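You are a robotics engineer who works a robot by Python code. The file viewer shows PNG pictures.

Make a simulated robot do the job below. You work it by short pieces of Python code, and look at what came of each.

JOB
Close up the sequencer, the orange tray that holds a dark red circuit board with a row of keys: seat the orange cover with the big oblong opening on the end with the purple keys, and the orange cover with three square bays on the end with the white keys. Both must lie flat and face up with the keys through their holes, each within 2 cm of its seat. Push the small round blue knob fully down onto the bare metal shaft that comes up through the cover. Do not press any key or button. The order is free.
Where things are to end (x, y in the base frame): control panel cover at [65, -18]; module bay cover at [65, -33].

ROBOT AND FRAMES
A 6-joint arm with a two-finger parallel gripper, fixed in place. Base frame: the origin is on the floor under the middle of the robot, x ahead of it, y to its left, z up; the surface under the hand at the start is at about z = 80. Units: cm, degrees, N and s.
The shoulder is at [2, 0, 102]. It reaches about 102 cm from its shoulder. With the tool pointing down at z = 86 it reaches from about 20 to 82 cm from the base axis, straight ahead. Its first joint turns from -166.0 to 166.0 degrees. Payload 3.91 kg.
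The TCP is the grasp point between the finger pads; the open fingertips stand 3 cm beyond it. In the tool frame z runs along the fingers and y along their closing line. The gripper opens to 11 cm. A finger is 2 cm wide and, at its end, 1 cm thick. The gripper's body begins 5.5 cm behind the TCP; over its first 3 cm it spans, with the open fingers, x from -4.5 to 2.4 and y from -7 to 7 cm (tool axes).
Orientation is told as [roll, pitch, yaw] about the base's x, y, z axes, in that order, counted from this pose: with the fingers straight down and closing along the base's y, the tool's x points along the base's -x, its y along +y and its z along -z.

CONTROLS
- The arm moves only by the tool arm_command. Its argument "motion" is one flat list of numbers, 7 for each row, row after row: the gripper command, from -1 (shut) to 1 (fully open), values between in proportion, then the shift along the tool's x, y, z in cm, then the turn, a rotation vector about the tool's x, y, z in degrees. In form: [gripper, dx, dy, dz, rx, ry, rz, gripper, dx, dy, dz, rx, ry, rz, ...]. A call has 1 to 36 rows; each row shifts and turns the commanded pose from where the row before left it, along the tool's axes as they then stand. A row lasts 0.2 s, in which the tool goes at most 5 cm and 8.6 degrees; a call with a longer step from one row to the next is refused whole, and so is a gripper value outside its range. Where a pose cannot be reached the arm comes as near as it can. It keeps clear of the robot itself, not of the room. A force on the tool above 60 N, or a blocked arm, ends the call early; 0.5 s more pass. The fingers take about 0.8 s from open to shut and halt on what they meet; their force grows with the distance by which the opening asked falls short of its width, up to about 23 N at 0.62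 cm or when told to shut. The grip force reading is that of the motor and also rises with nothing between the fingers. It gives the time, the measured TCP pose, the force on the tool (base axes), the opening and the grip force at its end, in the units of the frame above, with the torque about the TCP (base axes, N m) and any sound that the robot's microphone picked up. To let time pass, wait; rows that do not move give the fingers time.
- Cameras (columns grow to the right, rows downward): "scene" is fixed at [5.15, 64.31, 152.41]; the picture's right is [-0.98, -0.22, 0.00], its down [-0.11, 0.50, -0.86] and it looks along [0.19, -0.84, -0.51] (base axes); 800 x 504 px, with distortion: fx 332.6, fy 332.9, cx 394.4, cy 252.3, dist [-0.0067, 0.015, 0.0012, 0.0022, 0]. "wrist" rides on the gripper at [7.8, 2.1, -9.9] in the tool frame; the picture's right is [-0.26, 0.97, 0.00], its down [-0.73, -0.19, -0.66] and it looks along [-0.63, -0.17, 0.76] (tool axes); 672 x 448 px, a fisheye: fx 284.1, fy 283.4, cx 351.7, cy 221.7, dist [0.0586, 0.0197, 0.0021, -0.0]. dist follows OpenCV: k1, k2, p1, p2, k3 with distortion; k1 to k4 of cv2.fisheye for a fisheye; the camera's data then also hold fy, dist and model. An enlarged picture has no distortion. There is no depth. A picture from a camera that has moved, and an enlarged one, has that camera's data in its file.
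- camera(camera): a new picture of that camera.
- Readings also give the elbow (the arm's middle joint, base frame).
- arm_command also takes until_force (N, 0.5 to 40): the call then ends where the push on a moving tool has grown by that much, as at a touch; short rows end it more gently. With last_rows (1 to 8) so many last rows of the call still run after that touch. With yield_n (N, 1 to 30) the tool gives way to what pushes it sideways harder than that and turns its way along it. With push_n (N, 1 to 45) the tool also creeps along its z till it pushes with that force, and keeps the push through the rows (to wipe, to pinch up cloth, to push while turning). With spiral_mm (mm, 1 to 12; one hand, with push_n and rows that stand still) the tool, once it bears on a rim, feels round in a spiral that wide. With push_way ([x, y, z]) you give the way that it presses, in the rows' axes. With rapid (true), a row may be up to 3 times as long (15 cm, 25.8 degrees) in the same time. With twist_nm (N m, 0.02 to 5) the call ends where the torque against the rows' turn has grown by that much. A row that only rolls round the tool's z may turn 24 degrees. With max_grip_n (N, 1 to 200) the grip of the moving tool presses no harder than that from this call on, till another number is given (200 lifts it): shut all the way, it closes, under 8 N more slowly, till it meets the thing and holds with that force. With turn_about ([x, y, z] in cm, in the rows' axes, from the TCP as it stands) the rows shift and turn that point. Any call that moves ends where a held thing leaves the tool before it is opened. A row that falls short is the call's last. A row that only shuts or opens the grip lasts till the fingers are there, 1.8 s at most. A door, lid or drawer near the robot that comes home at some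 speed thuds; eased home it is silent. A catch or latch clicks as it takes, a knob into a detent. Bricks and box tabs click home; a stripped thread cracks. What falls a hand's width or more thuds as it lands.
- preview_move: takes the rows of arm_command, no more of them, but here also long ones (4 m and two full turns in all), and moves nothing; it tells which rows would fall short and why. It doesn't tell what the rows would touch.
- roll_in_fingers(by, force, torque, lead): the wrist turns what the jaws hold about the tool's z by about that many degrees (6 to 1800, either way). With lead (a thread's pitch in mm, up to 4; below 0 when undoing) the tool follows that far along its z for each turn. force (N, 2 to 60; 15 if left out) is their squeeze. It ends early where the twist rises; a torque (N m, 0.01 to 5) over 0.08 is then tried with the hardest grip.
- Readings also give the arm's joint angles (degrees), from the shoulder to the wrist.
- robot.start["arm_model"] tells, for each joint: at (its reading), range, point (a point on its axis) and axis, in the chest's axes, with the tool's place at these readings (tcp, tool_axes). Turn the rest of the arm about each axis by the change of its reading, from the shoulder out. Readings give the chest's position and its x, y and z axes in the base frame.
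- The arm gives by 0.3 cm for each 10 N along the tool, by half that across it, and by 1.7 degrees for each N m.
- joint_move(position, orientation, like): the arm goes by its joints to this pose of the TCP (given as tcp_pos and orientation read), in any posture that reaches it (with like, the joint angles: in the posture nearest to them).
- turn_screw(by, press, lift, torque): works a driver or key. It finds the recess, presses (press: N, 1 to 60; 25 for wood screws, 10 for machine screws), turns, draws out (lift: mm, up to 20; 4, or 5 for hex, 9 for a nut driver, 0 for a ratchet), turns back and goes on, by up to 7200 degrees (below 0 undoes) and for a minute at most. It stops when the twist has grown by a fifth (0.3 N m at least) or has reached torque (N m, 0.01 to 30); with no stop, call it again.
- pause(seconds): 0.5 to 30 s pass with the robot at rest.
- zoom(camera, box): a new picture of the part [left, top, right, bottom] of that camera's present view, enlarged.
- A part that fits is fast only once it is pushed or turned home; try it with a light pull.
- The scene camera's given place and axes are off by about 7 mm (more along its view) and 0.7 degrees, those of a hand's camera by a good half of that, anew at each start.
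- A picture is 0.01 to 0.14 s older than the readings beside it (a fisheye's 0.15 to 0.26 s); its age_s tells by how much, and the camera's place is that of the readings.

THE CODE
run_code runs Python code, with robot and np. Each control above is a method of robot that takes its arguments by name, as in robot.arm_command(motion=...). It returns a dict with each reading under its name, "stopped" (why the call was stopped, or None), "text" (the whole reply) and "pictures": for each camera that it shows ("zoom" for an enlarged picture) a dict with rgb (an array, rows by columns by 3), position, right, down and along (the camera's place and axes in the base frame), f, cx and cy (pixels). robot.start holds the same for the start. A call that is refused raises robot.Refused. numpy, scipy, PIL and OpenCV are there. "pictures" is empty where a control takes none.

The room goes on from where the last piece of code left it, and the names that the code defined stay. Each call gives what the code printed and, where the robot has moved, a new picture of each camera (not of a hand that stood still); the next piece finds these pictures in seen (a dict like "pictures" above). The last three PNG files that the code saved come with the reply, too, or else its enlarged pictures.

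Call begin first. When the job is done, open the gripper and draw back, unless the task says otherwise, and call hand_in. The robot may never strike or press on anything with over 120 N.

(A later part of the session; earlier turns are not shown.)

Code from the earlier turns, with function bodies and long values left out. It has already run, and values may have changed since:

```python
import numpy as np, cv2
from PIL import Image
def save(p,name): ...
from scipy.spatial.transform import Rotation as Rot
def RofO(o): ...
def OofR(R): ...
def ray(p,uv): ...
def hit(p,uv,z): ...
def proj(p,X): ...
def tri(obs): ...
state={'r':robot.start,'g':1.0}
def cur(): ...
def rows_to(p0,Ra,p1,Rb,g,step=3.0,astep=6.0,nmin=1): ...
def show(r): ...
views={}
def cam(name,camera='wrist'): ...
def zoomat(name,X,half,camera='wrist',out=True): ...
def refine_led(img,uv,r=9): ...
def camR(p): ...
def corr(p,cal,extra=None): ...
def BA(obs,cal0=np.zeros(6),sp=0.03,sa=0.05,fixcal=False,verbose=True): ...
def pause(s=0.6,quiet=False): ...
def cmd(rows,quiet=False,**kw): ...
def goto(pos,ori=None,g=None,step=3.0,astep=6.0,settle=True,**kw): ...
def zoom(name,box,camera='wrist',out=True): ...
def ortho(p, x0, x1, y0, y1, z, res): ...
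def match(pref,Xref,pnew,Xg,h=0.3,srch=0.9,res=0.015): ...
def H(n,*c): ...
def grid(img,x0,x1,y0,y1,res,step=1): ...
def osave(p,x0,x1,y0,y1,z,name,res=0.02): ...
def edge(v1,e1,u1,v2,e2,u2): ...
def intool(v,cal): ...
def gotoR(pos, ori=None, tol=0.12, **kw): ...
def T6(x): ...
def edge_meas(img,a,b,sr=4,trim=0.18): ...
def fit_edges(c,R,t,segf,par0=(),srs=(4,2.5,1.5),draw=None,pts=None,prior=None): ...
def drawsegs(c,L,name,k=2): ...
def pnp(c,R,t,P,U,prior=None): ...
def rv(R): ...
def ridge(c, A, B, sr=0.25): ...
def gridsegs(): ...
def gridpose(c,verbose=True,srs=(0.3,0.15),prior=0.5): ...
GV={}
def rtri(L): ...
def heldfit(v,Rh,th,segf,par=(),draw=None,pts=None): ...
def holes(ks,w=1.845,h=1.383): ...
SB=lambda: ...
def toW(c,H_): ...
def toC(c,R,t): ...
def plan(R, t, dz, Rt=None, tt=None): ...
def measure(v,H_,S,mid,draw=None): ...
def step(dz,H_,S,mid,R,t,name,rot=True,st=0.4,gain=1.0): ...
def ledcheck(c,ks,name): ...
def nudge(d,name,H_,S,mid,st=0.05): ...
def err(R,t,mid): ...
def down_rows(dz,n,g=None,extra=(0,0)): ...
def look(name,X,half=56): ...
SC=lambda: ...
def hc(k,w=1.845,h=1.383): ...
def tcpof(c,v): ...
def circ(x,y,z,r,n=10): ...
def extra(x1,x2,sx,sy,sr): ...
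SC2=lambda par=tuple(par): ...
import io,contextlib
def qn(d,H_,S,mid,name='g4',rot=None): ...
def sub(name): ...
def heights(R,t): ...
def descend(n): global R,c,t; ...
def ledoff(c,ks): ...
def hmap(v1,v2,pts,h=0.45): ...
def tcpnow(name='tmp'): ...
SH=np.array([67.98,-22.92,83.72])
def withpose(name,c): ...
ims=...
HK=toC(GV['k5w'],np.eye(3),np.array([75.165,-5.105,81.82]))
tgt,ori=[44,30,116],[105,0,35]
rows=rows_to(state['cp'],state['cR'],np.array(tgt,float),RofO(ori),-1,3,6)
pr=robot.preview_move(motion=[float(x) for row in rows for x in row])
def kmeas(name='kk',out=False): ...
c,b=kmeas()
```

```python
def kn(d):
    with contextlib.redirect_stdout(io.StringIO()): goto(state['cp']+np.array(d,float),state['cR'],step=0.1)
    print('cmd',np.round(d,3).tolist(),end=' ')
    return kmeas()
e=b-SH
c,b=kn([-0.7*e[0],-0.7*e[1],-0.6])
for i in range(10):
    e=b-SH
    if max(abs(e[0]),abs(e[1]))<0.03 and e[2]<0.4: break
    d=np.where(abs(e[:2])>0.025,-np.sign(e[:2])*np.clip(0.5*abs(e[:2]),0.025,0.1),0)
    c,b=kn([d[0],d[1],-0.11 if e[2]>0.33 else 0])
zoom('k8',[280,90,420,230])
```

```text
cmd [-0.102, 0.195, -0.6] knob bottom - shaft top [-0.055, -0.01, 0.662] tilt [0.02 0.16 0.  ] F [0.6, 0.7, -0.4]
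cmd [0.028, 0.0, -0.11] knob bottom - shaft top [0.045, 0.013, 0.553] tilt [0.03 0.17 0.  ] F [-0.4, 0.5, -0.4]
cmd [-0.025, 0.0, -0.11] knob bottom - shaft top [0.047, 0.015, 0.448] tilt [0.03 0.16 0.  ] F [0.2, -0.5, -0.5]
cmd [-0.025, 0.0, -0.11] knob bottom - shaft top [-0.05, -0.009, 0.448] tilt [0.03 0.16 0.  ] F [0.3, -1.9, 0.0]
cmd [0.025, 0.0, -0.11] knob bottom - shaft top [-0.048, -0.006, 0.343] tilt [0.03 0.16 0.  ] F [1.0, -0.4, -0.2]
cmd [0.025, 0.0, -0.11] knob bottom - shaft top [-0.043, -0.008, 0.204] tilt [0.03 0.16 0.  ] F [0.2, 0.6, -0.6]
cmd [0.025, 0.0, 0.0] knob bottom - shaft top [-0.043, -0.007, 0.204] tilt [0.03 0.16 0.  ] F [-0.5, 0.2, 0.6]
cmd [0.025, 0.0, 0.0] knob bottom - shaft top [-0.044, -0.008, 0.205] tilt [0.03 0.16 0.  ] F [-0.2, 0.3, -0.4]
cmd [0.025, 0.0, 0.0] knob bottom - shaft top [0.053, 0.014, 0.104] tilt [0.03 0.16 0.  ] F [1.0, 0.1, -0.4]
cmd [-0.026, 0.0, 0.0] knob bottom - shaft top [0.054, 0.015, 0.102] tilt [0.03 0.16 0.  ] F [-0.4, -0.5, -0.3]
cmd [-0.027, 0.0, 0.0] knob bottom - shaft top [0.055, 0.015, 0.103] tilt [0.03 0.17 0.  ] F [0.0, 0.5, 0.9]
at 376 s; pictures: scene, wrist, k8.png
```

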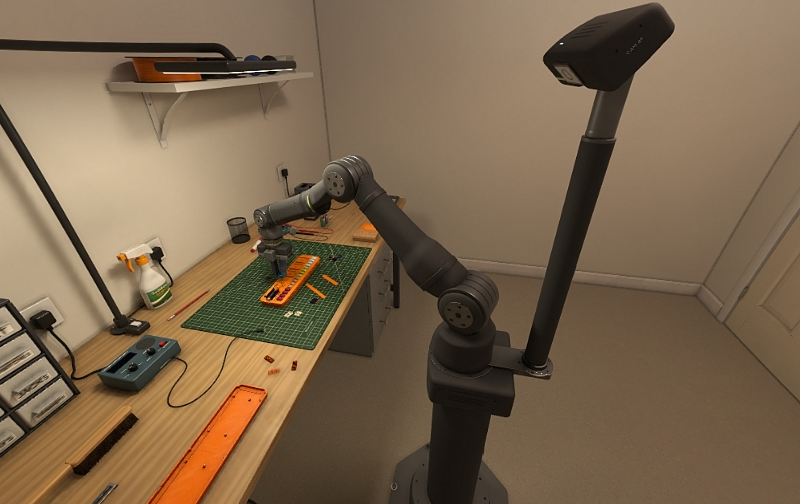

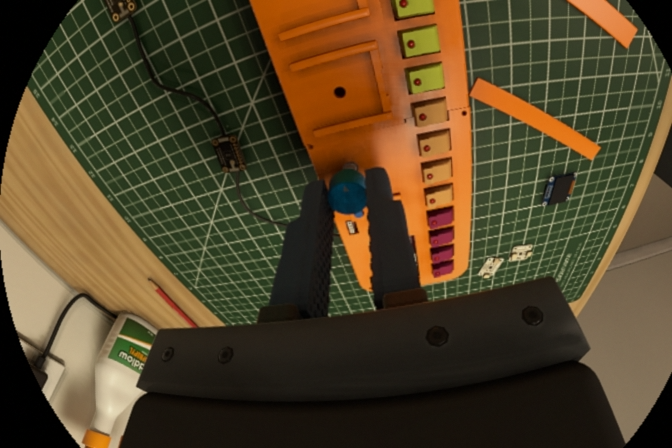

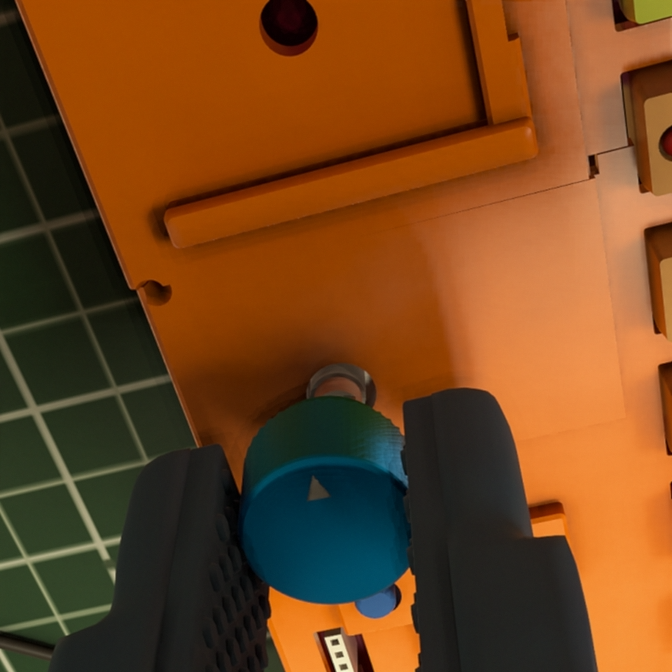

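```python
r=cmd(down_rows(0.7,14),until_force=4)
pause(0.7)
c,b=kmeas()
zoom('k8',[280,90,420,230])
```

```text
t 378.7 pos [68.12, -22.83, 87.39] ori [0.2, -0.1, 89.8] F [-0.2, 0.1, -0.2] T [0.02, 0.01, 0.0] w 1.91 gf 22.4 stop stopped in row 9: the force on the tool changed by as much as was asked; the commanded pose now lies on the row's line, as far along as the tool got
t 379.4 pos [68.12, -22.83, 87.39] ori [0.2, -0.1, 89.8] F [0.6, 0.4, 0.7] T [0.0, 0.01, 0.03] w 1.91 gf 22.6 stop None
knob bottom - shaft top [0.059, 0.016, -0.017] tilt [0.03 0.17 0.  ] F [0.6, 0.4, 0.7]
at 379 s; pictures: scene, wrist, k8.png
```

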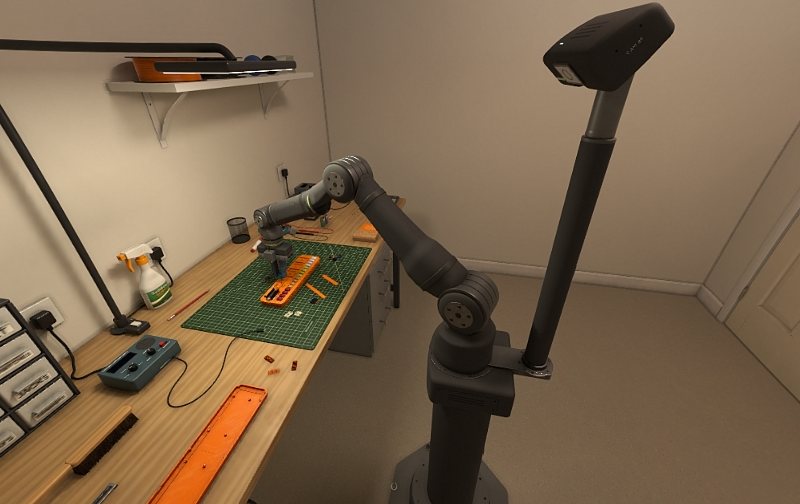

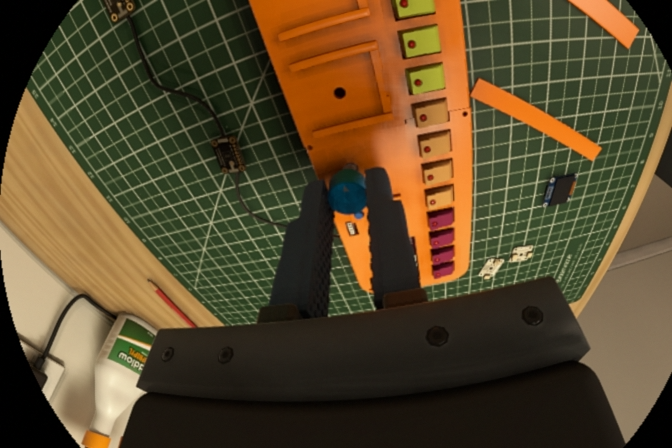

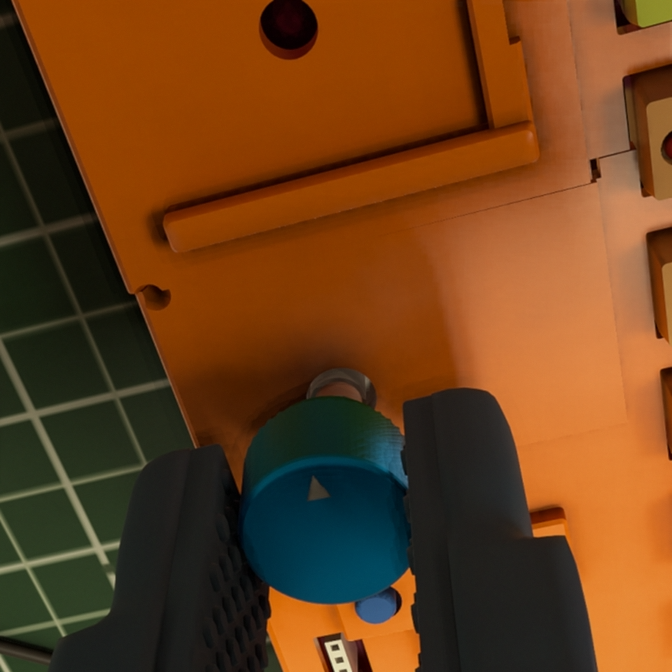

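```python
state['cp'],state['cR']=state['cp'].copy(),state['cR'].copy()
c,b=kn([0,0,0.35])
with contextlib.redirect_stdout(io.StringIO()):
    goto(state['cp']+[-0.06,0,0],Rot.from_rotvec([0,-0.45,0],degrees=True).as_matrix()@state['cR'],step=0.1,astep=0.2)
c,b=kmeas()
for i in range(6):
    e=b-SH
    if max(abs(e[0]),abs(e[1]))<0.03: break
    d=np.where(abs(e[:2])>0.03,-np.sign(e[:2])*0.035,0)
    c,b=kn([d[0],d[1],0])
```

```text
cmd [0.0, 0.0, 0.35] knob bottom - shaft top [0.047, 0.02, 0.292] tilt [0.03 0.16 0.  ] F [-0.2, -1.3, -0.7]
knob bottom - shaft top [0.055, 0.024, 0.286] tilt [ 0.14 -0.33  0.  ] F [0.5, 0.7, 0.0]
cmd [-0.035, 0.0, 0.0] knob bottom - shaft top [0.053, 0.022, 0.286] tilt [ 0.14 -0.32  0.  ] F [-0.1, 0.2, 0.6]
cmd [-0.035, 0.0, 0.0] knob bottom - shaft top [-0.045, 0.002, 0.282] tilt [ 0.14 -0.33  0.  ] F [0.3, -0.2, 0.4]
cmd [0.035, 0.0, 0.0] knob bottom - shaft top [-0.044, 0.001, 0.28] tilt [ 0.14 -0.32  0.  ] F [0.1, 0.0, -0.2]
cmd [0.035, 0.0, 0.0] knob bottom - shaft top [-0.045, 0.002, 0.281] tilt [ 0.14 -0.33  0.  ] F [0.1, 0.2, -0.6]
cmd [0.035, 0.0, 0.0] knob bottom - shaft top [0.051, 0.026, 0.375] tilt [ 0.14 -0.33  0.  ] F [0.4, 0.0, -0.6]
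cmd [-0.035, 0.0, 0.0] knob bottom - shaft top [0.073, -0.074, 0.371] tilt [ 0.14 -0.32  0.  ] F [0.5, -0.2, -0.6]
at 389 s; pictures: scene, wrist, 714_zoom.png, 717_zoom.png, 720_zoom.png
```

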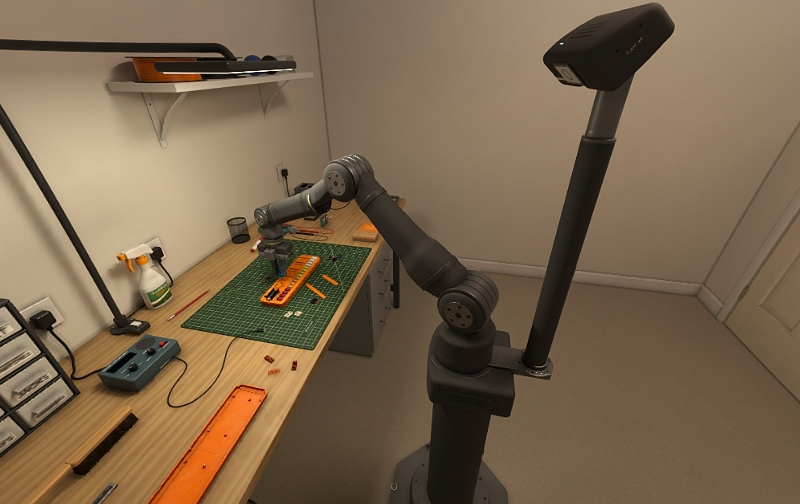

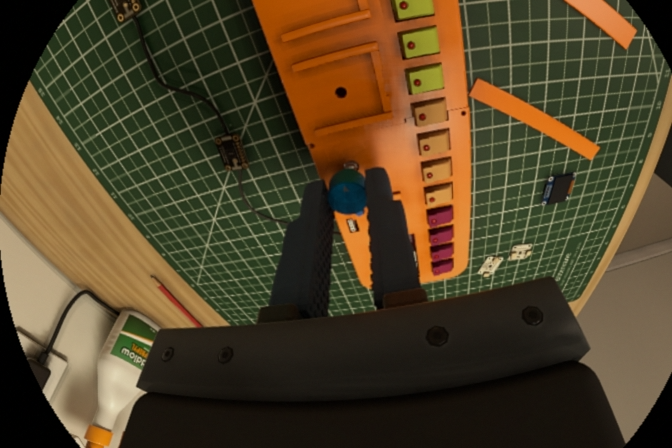

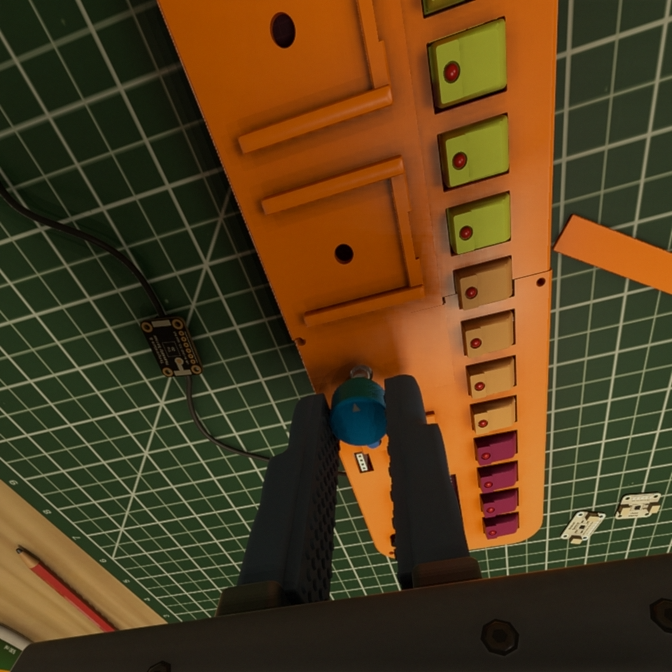

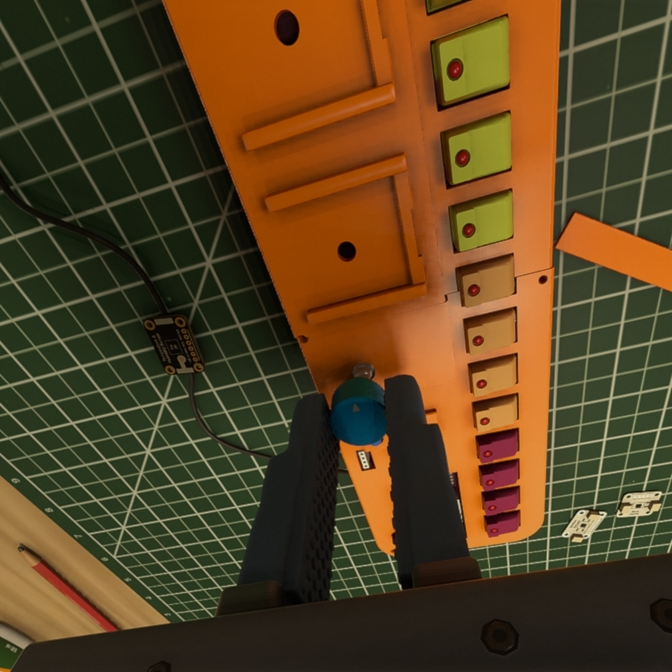

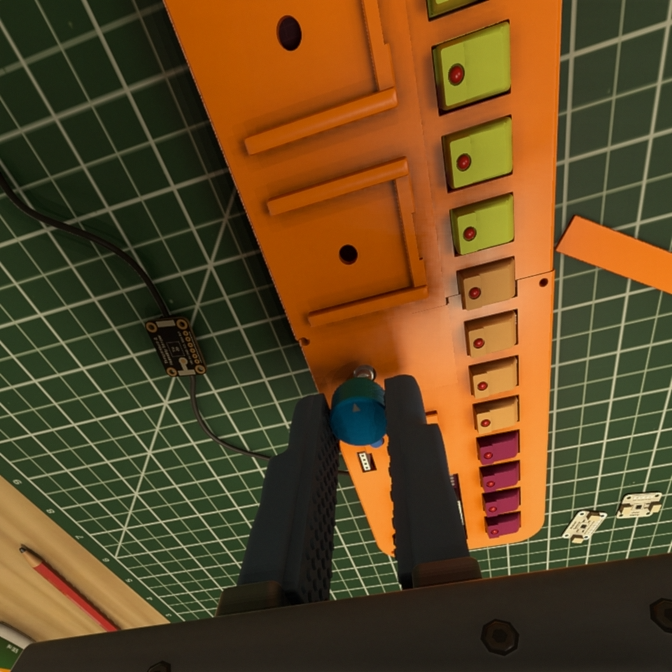

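```python
Rlev=Rot.from_rotvec([0,0.35,0],degrees=True).as_matrix()@state['cR']
def attempt(off,R_=None,st=1.5):
    e=b-SH; base=state['cp']+[-0.6*e[0],-0.6*e[1],0.35-e[2]]
    with contextlib.redirect_stdout(io.StringIO()):
        goto(base+off,state['cR'] if R_ is None else R_,step=st,settle=False)
        goto(base,state['cR'],step=st)
    print('via',off,end=' ')
    return kmeas()
c,b=attempt([0,0,1.5],Rlev)
for off in [[1,0,1],[0,1,1],[-1,0,1],[0,-1,1],[1,1,2],[0,0,3]]:
    e=b-SH
    if np.hypot(e[0],e[1])<0.025: break
    c,b=attempt(off)
save(views['kk'],'a.png')
```

```text
via [0, 0, 1.5] knob bottom - shaft top [-0.035, 0.05, 0.215] tilt [ 0.14 -0.33  0.  ] F [0.2, 0.6, -0.3]
via [1, 0, 1] knob bottom - shaft top [0.015, 0.103, 0.4] tilt [ 0.14 -0.32  0.  ] F [-0.6, -0.2, 0.1]
via [0, 1, 1] knob bottom - shaft top [-0.048, -0.075, 0.398] tilt [ 0.13 -0.32  0.  ] F [1.0, 0.4, 0.3]
via [-1, 0, 1] knob bottom - shaft top [0.05, -0.053, 0.284] tilt [ 0.14 -0.33  0.  ] F [-0.6, -0.2, -0.6]
via [0, -1, 1] knob bottom - shaft top [-0.024, -0.052, 0.394] tilt [ 0.14 -0.33  0.  ] F [-0.6, 0.0, -0.5]
via [1, 1, 2] knob bottom - shaft top [-0.05, 0.186, 0.379] tilt [ 0.14 -0.33  0.  ] F [0.5, -0.4, -0.2]
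via [0, 0, 3] knob bottom - shaft top [-0.081, 0.055, 0.389] tilt [ 0.14 -0.33  0.  ] F [-0.4, 0.3, 0.1]
at 403 s; pictures: scene, wrist, a.png
```

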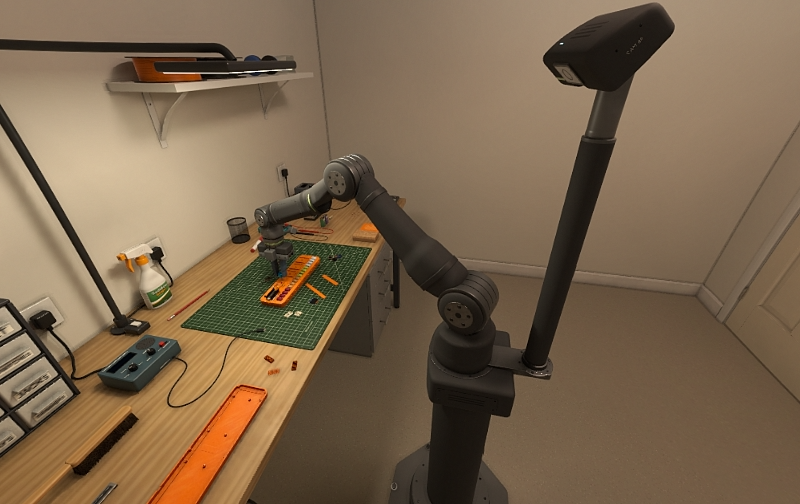

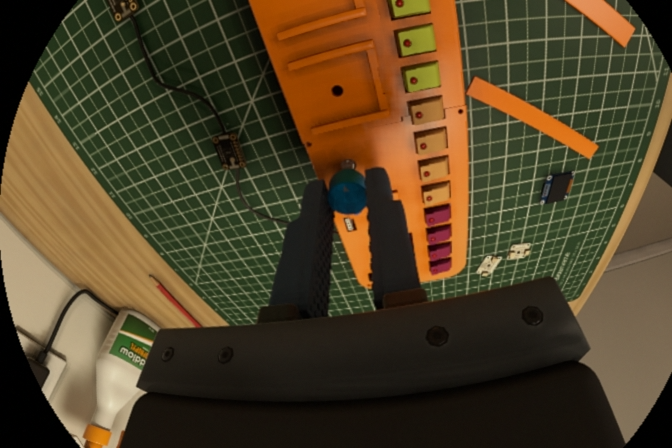

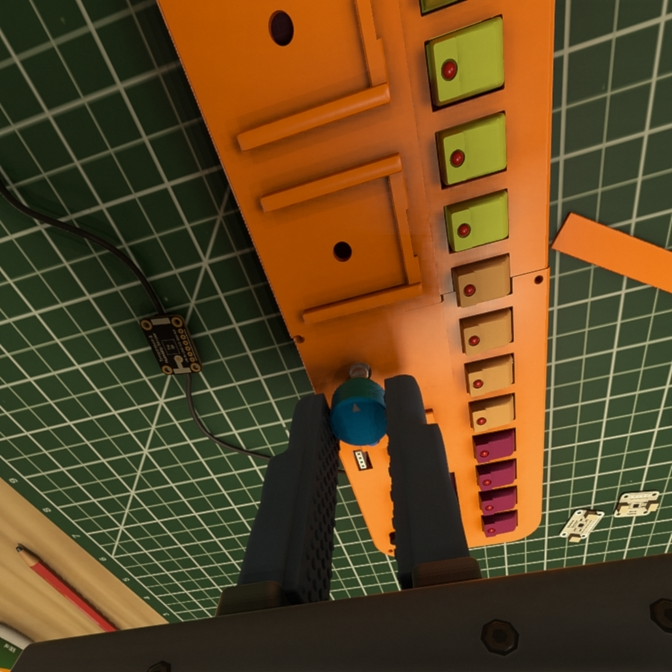

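```python
Lm=np.array([[0.098,0.022],[-0.021,0.096]]).T
def resid(e):
    k=np.round(np.linalg.solve(Lm,e[:2])); return e[:2]-Lm@k,k
rng=np.random.default_rng(1)
for it in range(25):
    e=b-SH; rs_,k=resid(e)
    if np.hypot(*rs_)<0.02:
        for j in range(10):
            e=b-SH; rs_,k=resid(e)
            if not k.any() or np.hypot(*rs_)>0.03: break
            d=-Lm@np.sign(k)*0.35; c,b=kn([d[0],d[1],0])
        if np.hypot(*(b-SH)[:2])<0.025: print('ok'); break
    c,b=attempt(np.round([*rng.uniform(-0.7,0.7,2),rng.uniform(0.5,1.5)],2).tolist())
zoom('k8',[280,90,420,230])
```

```text
via [0.02, 0.63, 0.64] knob bottom - shaft top [0.003, -0.068, 0.296] tilt [ 0.14 -0.32  0.  ] F [0.6, -1.4, -0.1]
via [0.63, -0.26, 0.92] knob bottom - shaft top [-0.027, 0.043, 0.332] tilt [ 0.14 -0.32  0.  ] F [0.8, 0.9, 0.4]
via [0.46, -0.13, 1.05] knob bottom - shaft top [0.004, 0.017, 0.352] tilt [ 0.14 -0.32  0.  ] F [0.3, -0.1, -0.7]
ok
at 409 s; pictures: scene, wrist, k8.png
```

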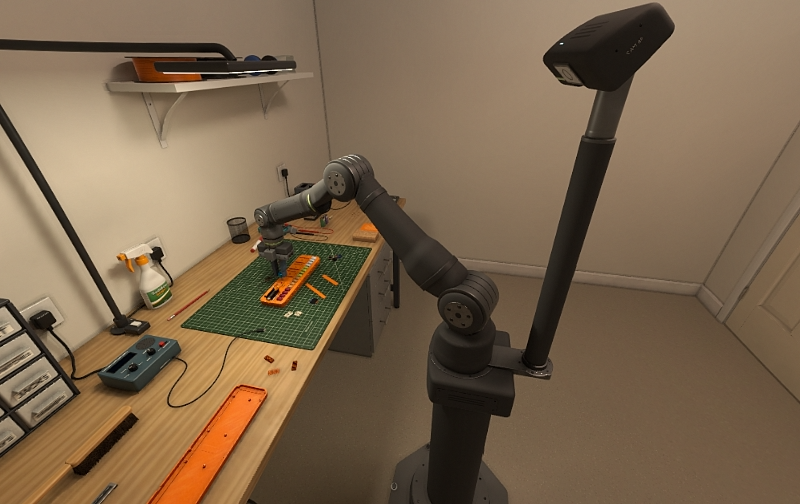

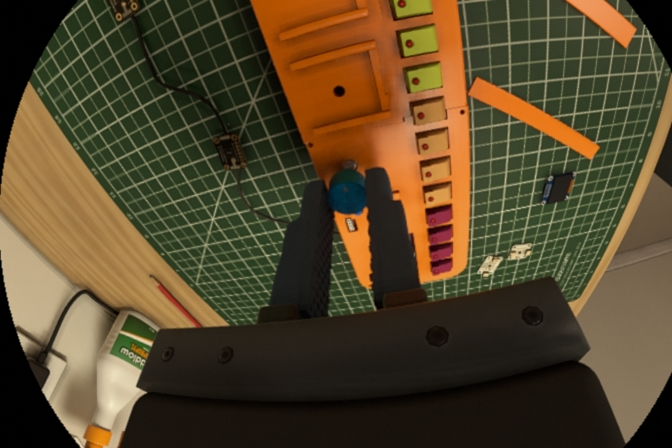

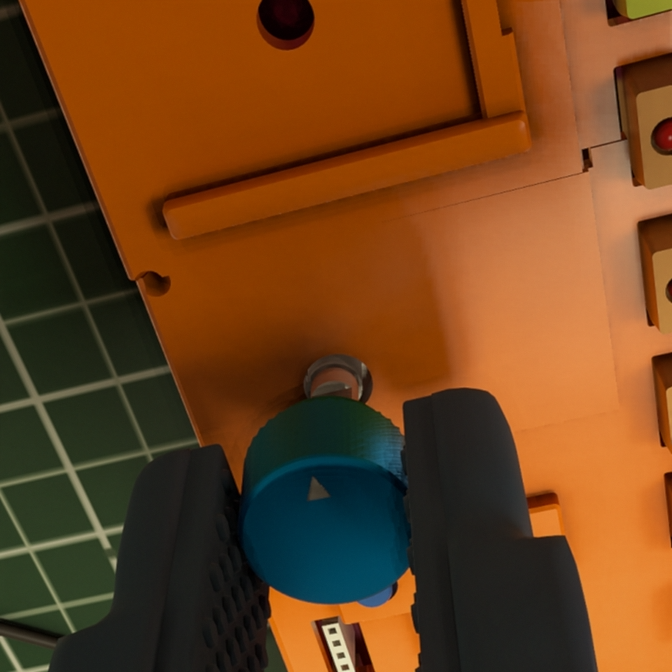

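```python
for i in range(7):
    c,b=kn([0,0,-0.11]); e=b-SH
    if np.hypot(*e[:2])>0.04 and e[2]>-0.08: print('drift'); break
    if state['r']['ft_force'][2]>2: print('force'); break
zoom('k8',[280,90,420,230])
```

```text
cmd [0.0, 0.0, -0.11] knob bottom - shaft top [0.021, -0.023, 0.25] tilt [ 0.14 -0.32  0.  ] F [-0.2, -0.7, -0.4]
cmd [0.0, 0.0, -0.11] knob bottom - shaft top [0.021, -0.021, 0.149] tilt [ 0.14 -0.32  0.  ] F [-0.6, 0.5, 0.5]
cmd [0.0, 0.0, -0.11] knob bottom - shaft top [0.023, -0.021, 0.046] tilt [ 0.14 -0.32  0.  ] F [0.1, 0.5, -0.5]
cmd [0.0, 0.0, -0.11] knob bottom - shaft top [0.046, -0.12, 0.043] tilt [ 0.14 -0.32  0.  ] F [0.1, 0.1, 0.0]
drift
at 414 s; pictures: scene, wrist, k8.png
```

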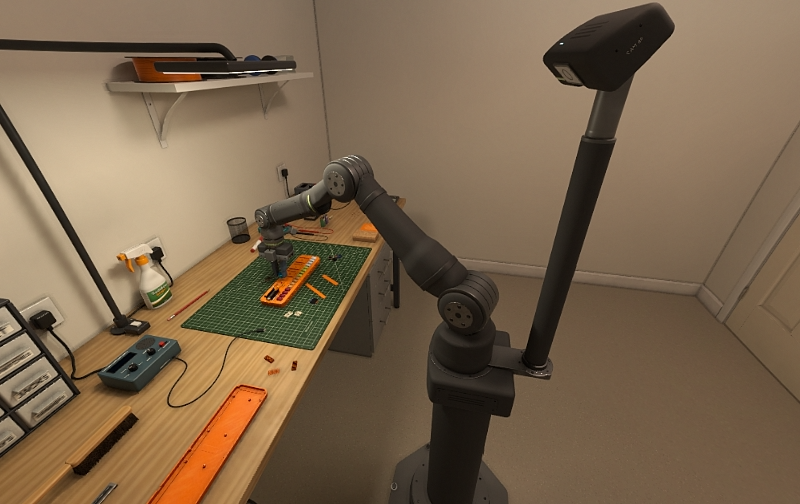

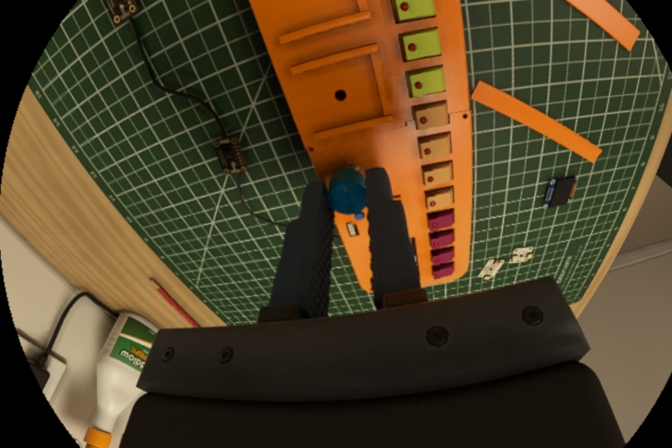

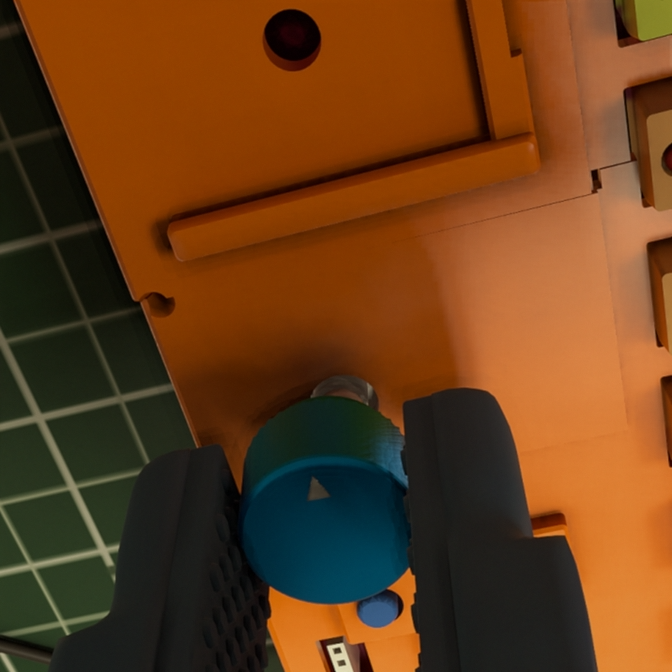

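```python
for j in range(4):
    c,b=kn([-0.008,0.035,0])
    if (b-SH)[1]>-0.06: break
e=b-SH
if np.hypot(*e[:2])<0.04:
    for i in range(3):
        c,b=kn([0,0,-0.1]); e=b-SH
        if np.hypot(*e[:2])>0.04 and e[2]>-0.08: print('drift'); break
        if state['r']['ft_force'][2]>2: print('force'); break
zoom('k8',[280,90,420,230])
```

```text
cmd [-0.008, 0.035, 0.0] knob bottom - shaft top [0.023, -0.021, 0.041] tilt [ 0.14 -0.33  0.  ] F [0.1, 0.1, 0.5]
cmd [0.0, 0.0, -0.1] knob bottom - shaft top [0.029, -0.02, -0.019] tilt [ 0.13 -0.33  0.  ] F [-0.1, 0.3, 2.6]
force
at 416 s; pictures: scene, wrist, k8.png
```

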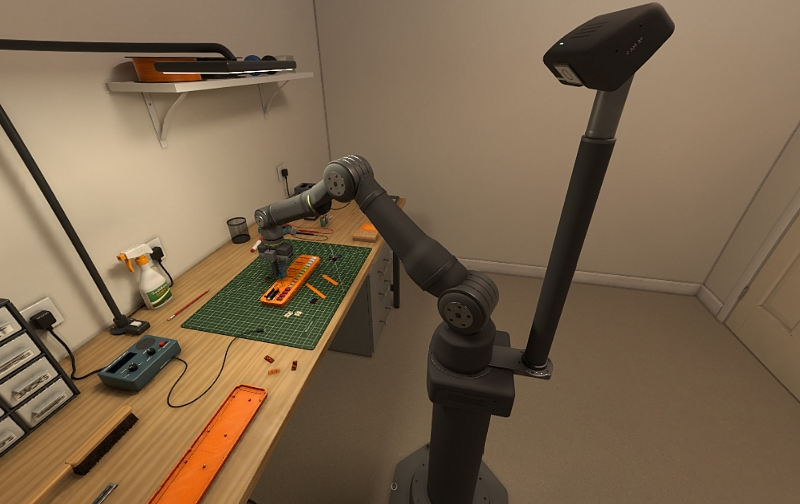

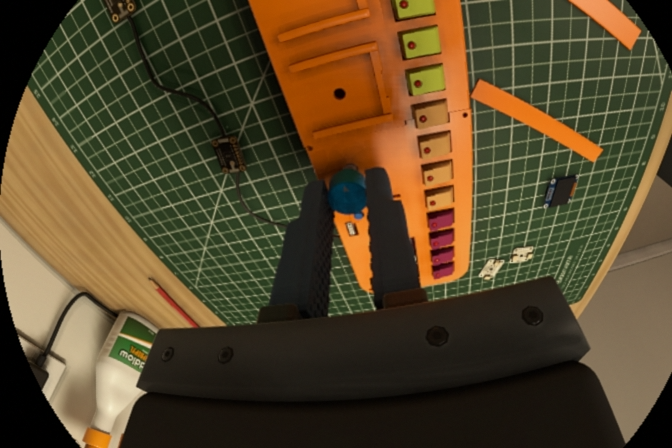

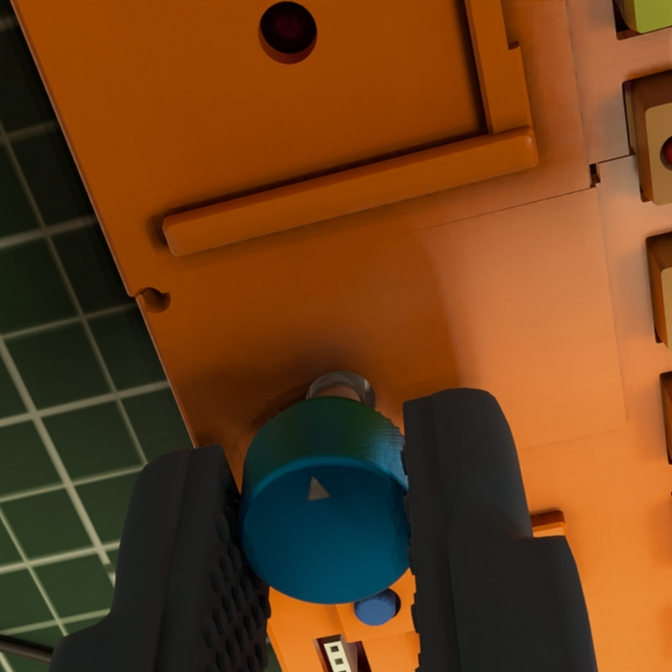

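```python
r=cmd([[-1,0,0,0,0,0,0]]*5,push_n=12,spiral_mm=1.5)
print(r['text'])
pause(0.7)
c,b=kmeas(); print(ledoff(c,[9,8,7,6]))
zoom('k8',[280,90,420,230])
zoomat('s5',[68,-23,83],14,camera='scene')
```

```text
t 421.4 pos [67.69, -22.94, 86.31] ori [-0.3, -0.1, 89.8] F [-0.2, 1.0, 3.8] T [0.0, -0.03, 0.03] w 1.91 gf 23.3 stop stopped in row 5: it sank and bears again, or is held from two sides; the commanded pose is now the measured one
  >> heard: snap
time: 421.4
tcp_pos: [67.69, -22.94, 86.31]
orientation: [-0.3, -0.1, 89.8]
ft_force: [-0.2, 1.0, 3.8]
mean force: [-0.35, 0.22, 7.3]
wrist_torque: [0.0, -0.03, 0.03]
width: 1.91
grip_force: 23.3
joint angles: [19.3, 59.0, 0.0, 55.7, 0.2, 65.1, -109.2]
elbow: [34.53, -11.46, 125.97]
joints allow a turn about the tool's z of: [280.0, -60.0]
the tool went since the first touch: [-0.22, -0.1, -1.09]
chest position: [-0.07, -0.03, 102.02]
chest axes: [[1.0, 0.0, 0.0001], [0.0, 1.0, 0.0], [-0.0001, 0.0, 1.0]]
heard: snap
stopped in row 5: it sank and bears again, or is held from two sides; the commanded pose is now the measured one
t 422.1 pos [67.69, -22.94, 86.31] ori [-0.3, -0.1, 89.8] F [-0.6, 0.8, 2.7] T [0.01, -0.04, 0.0] w 1.91 gf 23.0 stop None
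knob bottom - shaft top [-0.194, -0.13, -1.109] tilt [ 0.03 -0.19  0.  ] F [-0.6, 0.8, 2.7]
[[-0.036, -0.115], [-0.075, -0.102], [-0.099, -0.093], [-0.127, -0.095]]
at 422 s; pictures: scene, wrist, k8.png, s5.png
```

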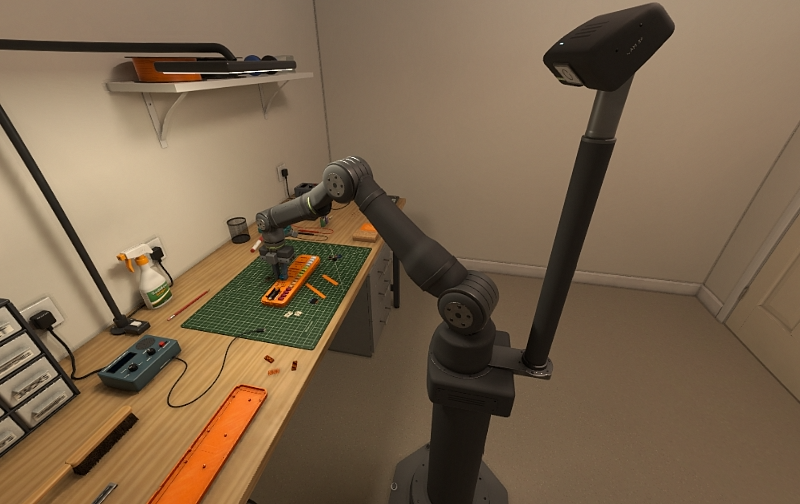

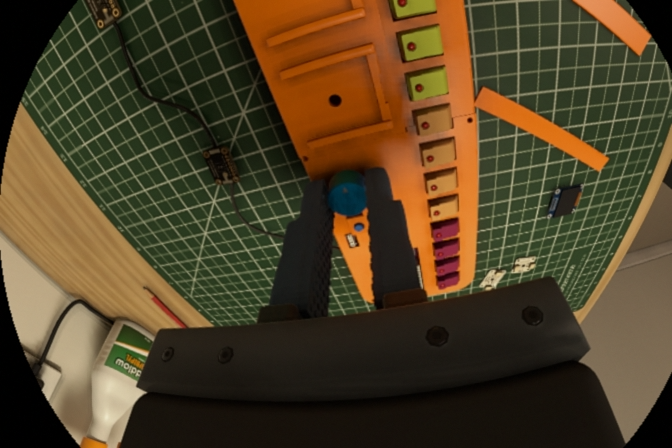

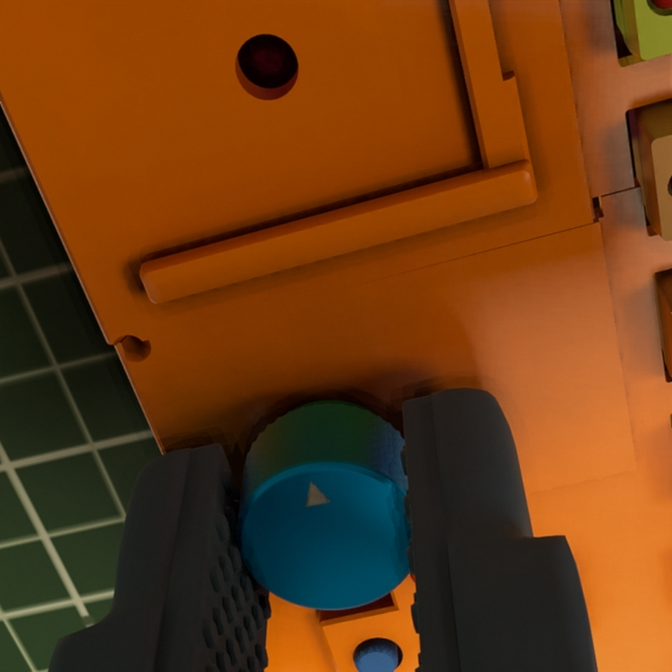

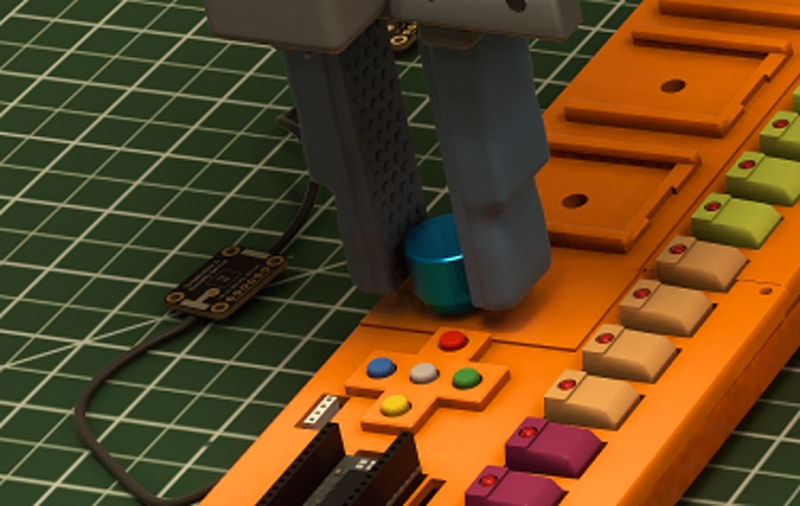

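```python
r=cmd([[-1,0,0,0,0,0,0]]*10,push_n=20)
print(r['text'])
c,b=kmeas()
zoom('k9',[280,90,420,230])
```

```text
t 424.3 pos [67.81, -22.89, 85.53] ori [-0.3, 0.0, 89.8] F [-2.6, -0.8, 19.9] T [-0.04, 0.15, 0.01] w 1.91 gf 23.2 stop None
time: 424.3
tcp_pos: [67.81, -22.89, 85.53]
orientation: [-0.3, 0.0, 89.8]
ft_force: [-2.6, -0.8, 19.9]
mean force: [-2.41, 0.71, 14.82]
wrist_torque: [-0.04, 0.15, 0.01]
width: 1.91
grip_force: 23.2
joint angles: [19.3, 59.7, 0.0, 55.6, 0.0, 64.4, -109.1]
elbow: [34.68, -11.3, 125.73]
joints allow a turn about the tool's z of: [280.0, -60.0]
chest position: [-0.11, -0.02, 102.02]
chest axes: [[1.0, 0.0, 0.0006], [0.0, 1.0, -0.0001], [-0.0006, 0.0001, 1.0]]
knob bottom - shaft top [-0.174, -0.199, -1.902] tilt [-0.11 -0.19  0.  ] F [-2.6, -0.8, 19.9]
at 424 s; pictures: scene, wrist, k9.png
```

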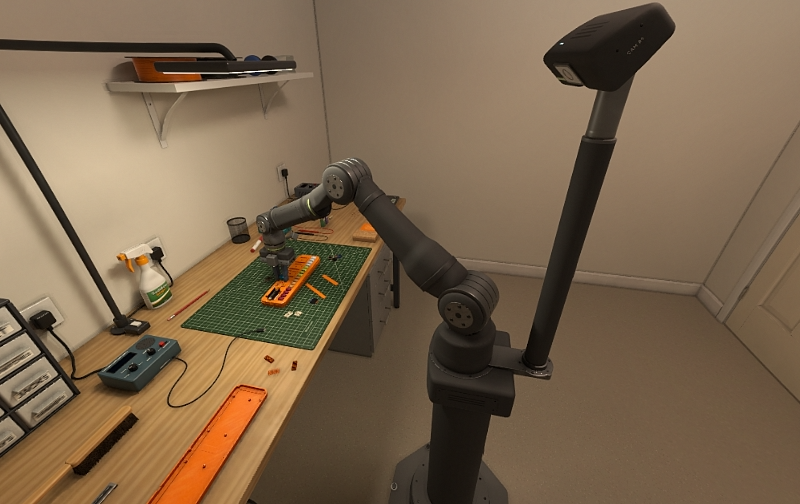

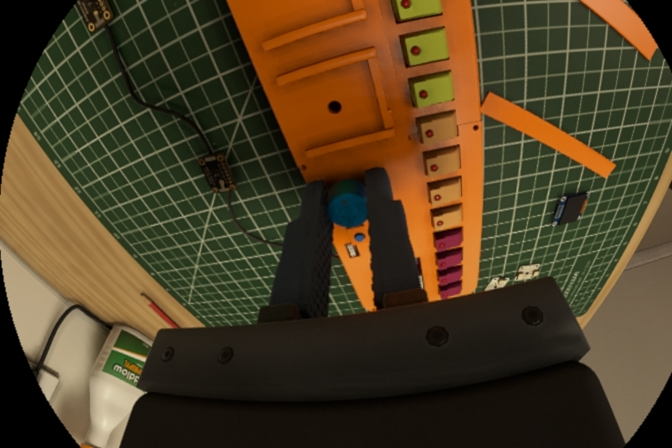

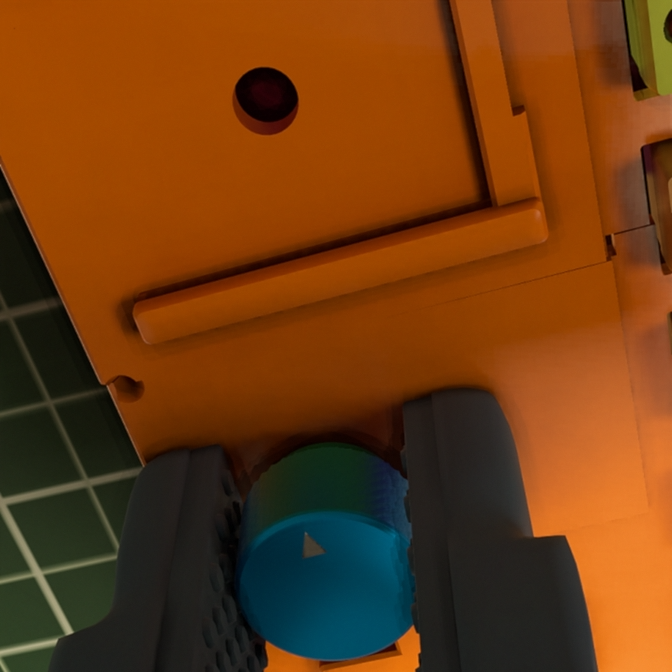

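```python
r=pause(0.6)
for i in range(12):
    if r['ft_force'][2]<3.0: break
    dz=0.2 if r['ft_force'][2]>12 else 0.1
    cmd(down_rows(-dz,2),quiet=True); r=pause(0.6)
r=cmd([[-0.55,0,0,0,0,0,0]]*4); pause(0.6)
zoom('k9',[280,90,420,230])
```

```text
t 424.9 pos [67.82, -22.89, 85.53] ori [-0.2, 0.0, 89.8] F [-3.2, -1.1, 19.5] T [0.01, 0.16, 0.02] w 1.91 gf 23.3 stop None
t 426.0 pos [67.82, -22.89, 85.53] ori [-0.2, 0.0, 89.8] F [-1.5, -0.8, 14.7] T [-0.02, 0.12, 0.0] w 1.91 gf 22.6 stop None
t 427.2 pos [67.83, -22.88, 85.53] ori [-0.3, 0.0, 89.8] F [-2.1, -1.9, 11.5] T [0.0, 0.07, 0.0] w 1.91 gf 23.1 stop None
t 428.3 pos [67.83, -22.88, 85.53] ori [-0.3, 0.0, 89.8] F [-1.2, -0.9, 9.7] T [-0.03, 0.08, -0.02] w 1.91 gf 22.7 stop None
t 429.4 pos [67.83, -22.89, 85.53] ori [-0.2, -0.1, 89.8] F [-0.9, 0.6, 7.9] T [-0.03, 0.07, 0.01] w 1.91 gf 22.8 stop None
t 430.6 pos [67.83, -22.89, 85.53] ori [-0.2, -0.1, 89.8] F [-1.2, 0.5, 6.3] T [-0.01, 0.06, 0.0] w 1.91 gf 22.5 stop None
t 431.7 pos [67.84, -22.89, 85.53] ori [-0.2, -0.1, 89.8] F [-1.7, 0.5, 3.9] T [-0.01, -0.02, 0.0] w 1.91 gf 22.3 stop None
t 432.8 pos [67.84, -22.89, 85.53] ori [-0.2, -0.1, 89.8] F [0.8, 0.5, 0.4] T [-0.01, -0.03, 0.0] w 1.91 gf 23.0 stop None
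t 434.2 pos [67.84, -22.89, 85.54] ori [-0.2, -0.1, 89.8] F [0.7, 0.6, -0.2] T [0.02, 0.02, 0.02] w 2.49 gf 0.0 stop None
t 434.8 pos [67.84, -22.89, 85.54] ori [-0.2, -0.1, 89.8] F [0.3, -0.4, 0.1] T [0.01, -0.02, 0.01] w 2.49 gf 0.0 stop None
at 435 s; pictures: scene, wrist, k9.png
```

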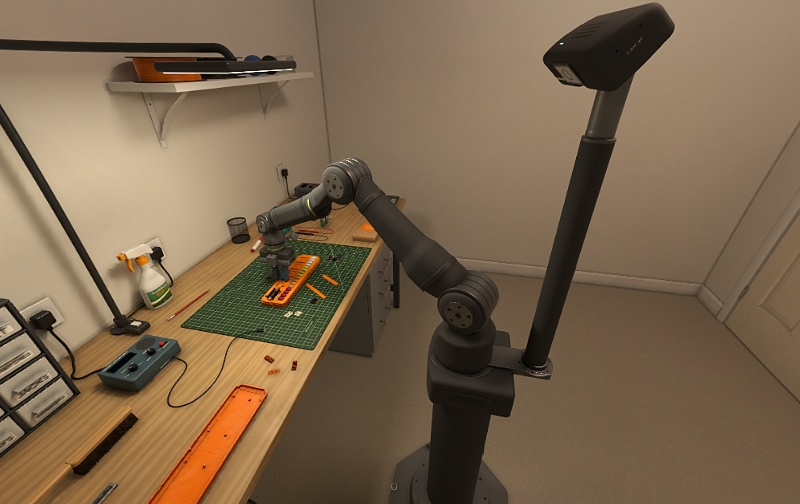

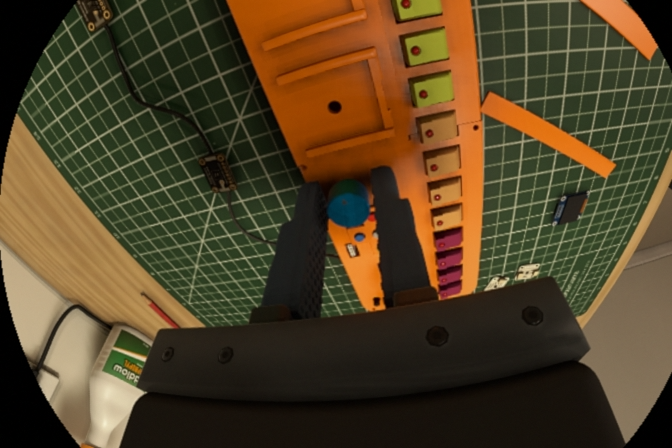

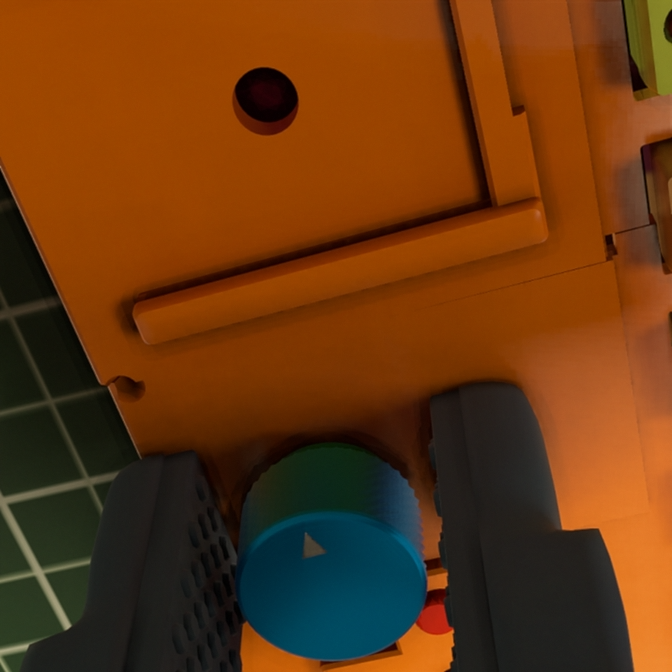

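```python
goto(state['cp']+[0,0,0.6],None,step=0.15)
goto(state['cp']+[0,0,3.0],None,step=0.5)
goto([68,-22.5,89.3],[0,0,90],g=0.93)
KT=np.array([67.8,-23.05,84.0])
look('n1',KT,45); print(ledoff(GV['n1w'],[10,9,8,7,6,5]))
goto([68,-22.5,89.3],[0,0,0]); look('n2',KT,45)
zoomat('s5',[66,-25,82],36,camera='scene')
```

```text
t 436.7 pos [67.79, -22.91, 86.15] ori [-0.2, -0.1, 89.8] F [-0.1, 0.4, 0.1] T [-0.01, 0.02, -0.01] w 2.49 gf 0.2 stop None
t 439.1 pos [67.7, -22.94, 89.1] ori [-0.2, -0.1, 89.8] F [0.0, 1.2, -0.1] T [0.0, 0.0, -0.03] w 2.49 gf 0.2 stop None
t 440.7 pos [68.06, -22.33, 88.38] ori [0.3, 0.1, 89.9] F [0.2, 0.9, -0.1] T [0.0, -0.01, 0.02] w 10.58 gf 0.1 stop None
grid n 409 med res 0.07 corr [-0.11  0.01 -0.09  0.1   0.09 -0.01]
[[0.026, -0.094], [-0.003, -0.108], [-0.044, -0.118], [-0.076, -0.103], [-0.103, -0.1], [-0.13, -0.07]]
t 444.7 pos [67.83, -22.59, 88.38] ori [0.1, 0.1, 0.2] F [0.2, 0.8, 0.7] T [-0.01, 0.05, -0.02] w 10.58 gf 0.1 stop None
grid n 341 med res 0.05 corr [-0.02 -0.02  0.01  0.06 -0.02  0.03]
at 445 s; pictures: scene, wrist, n1.png, n2.png, s5.png
```

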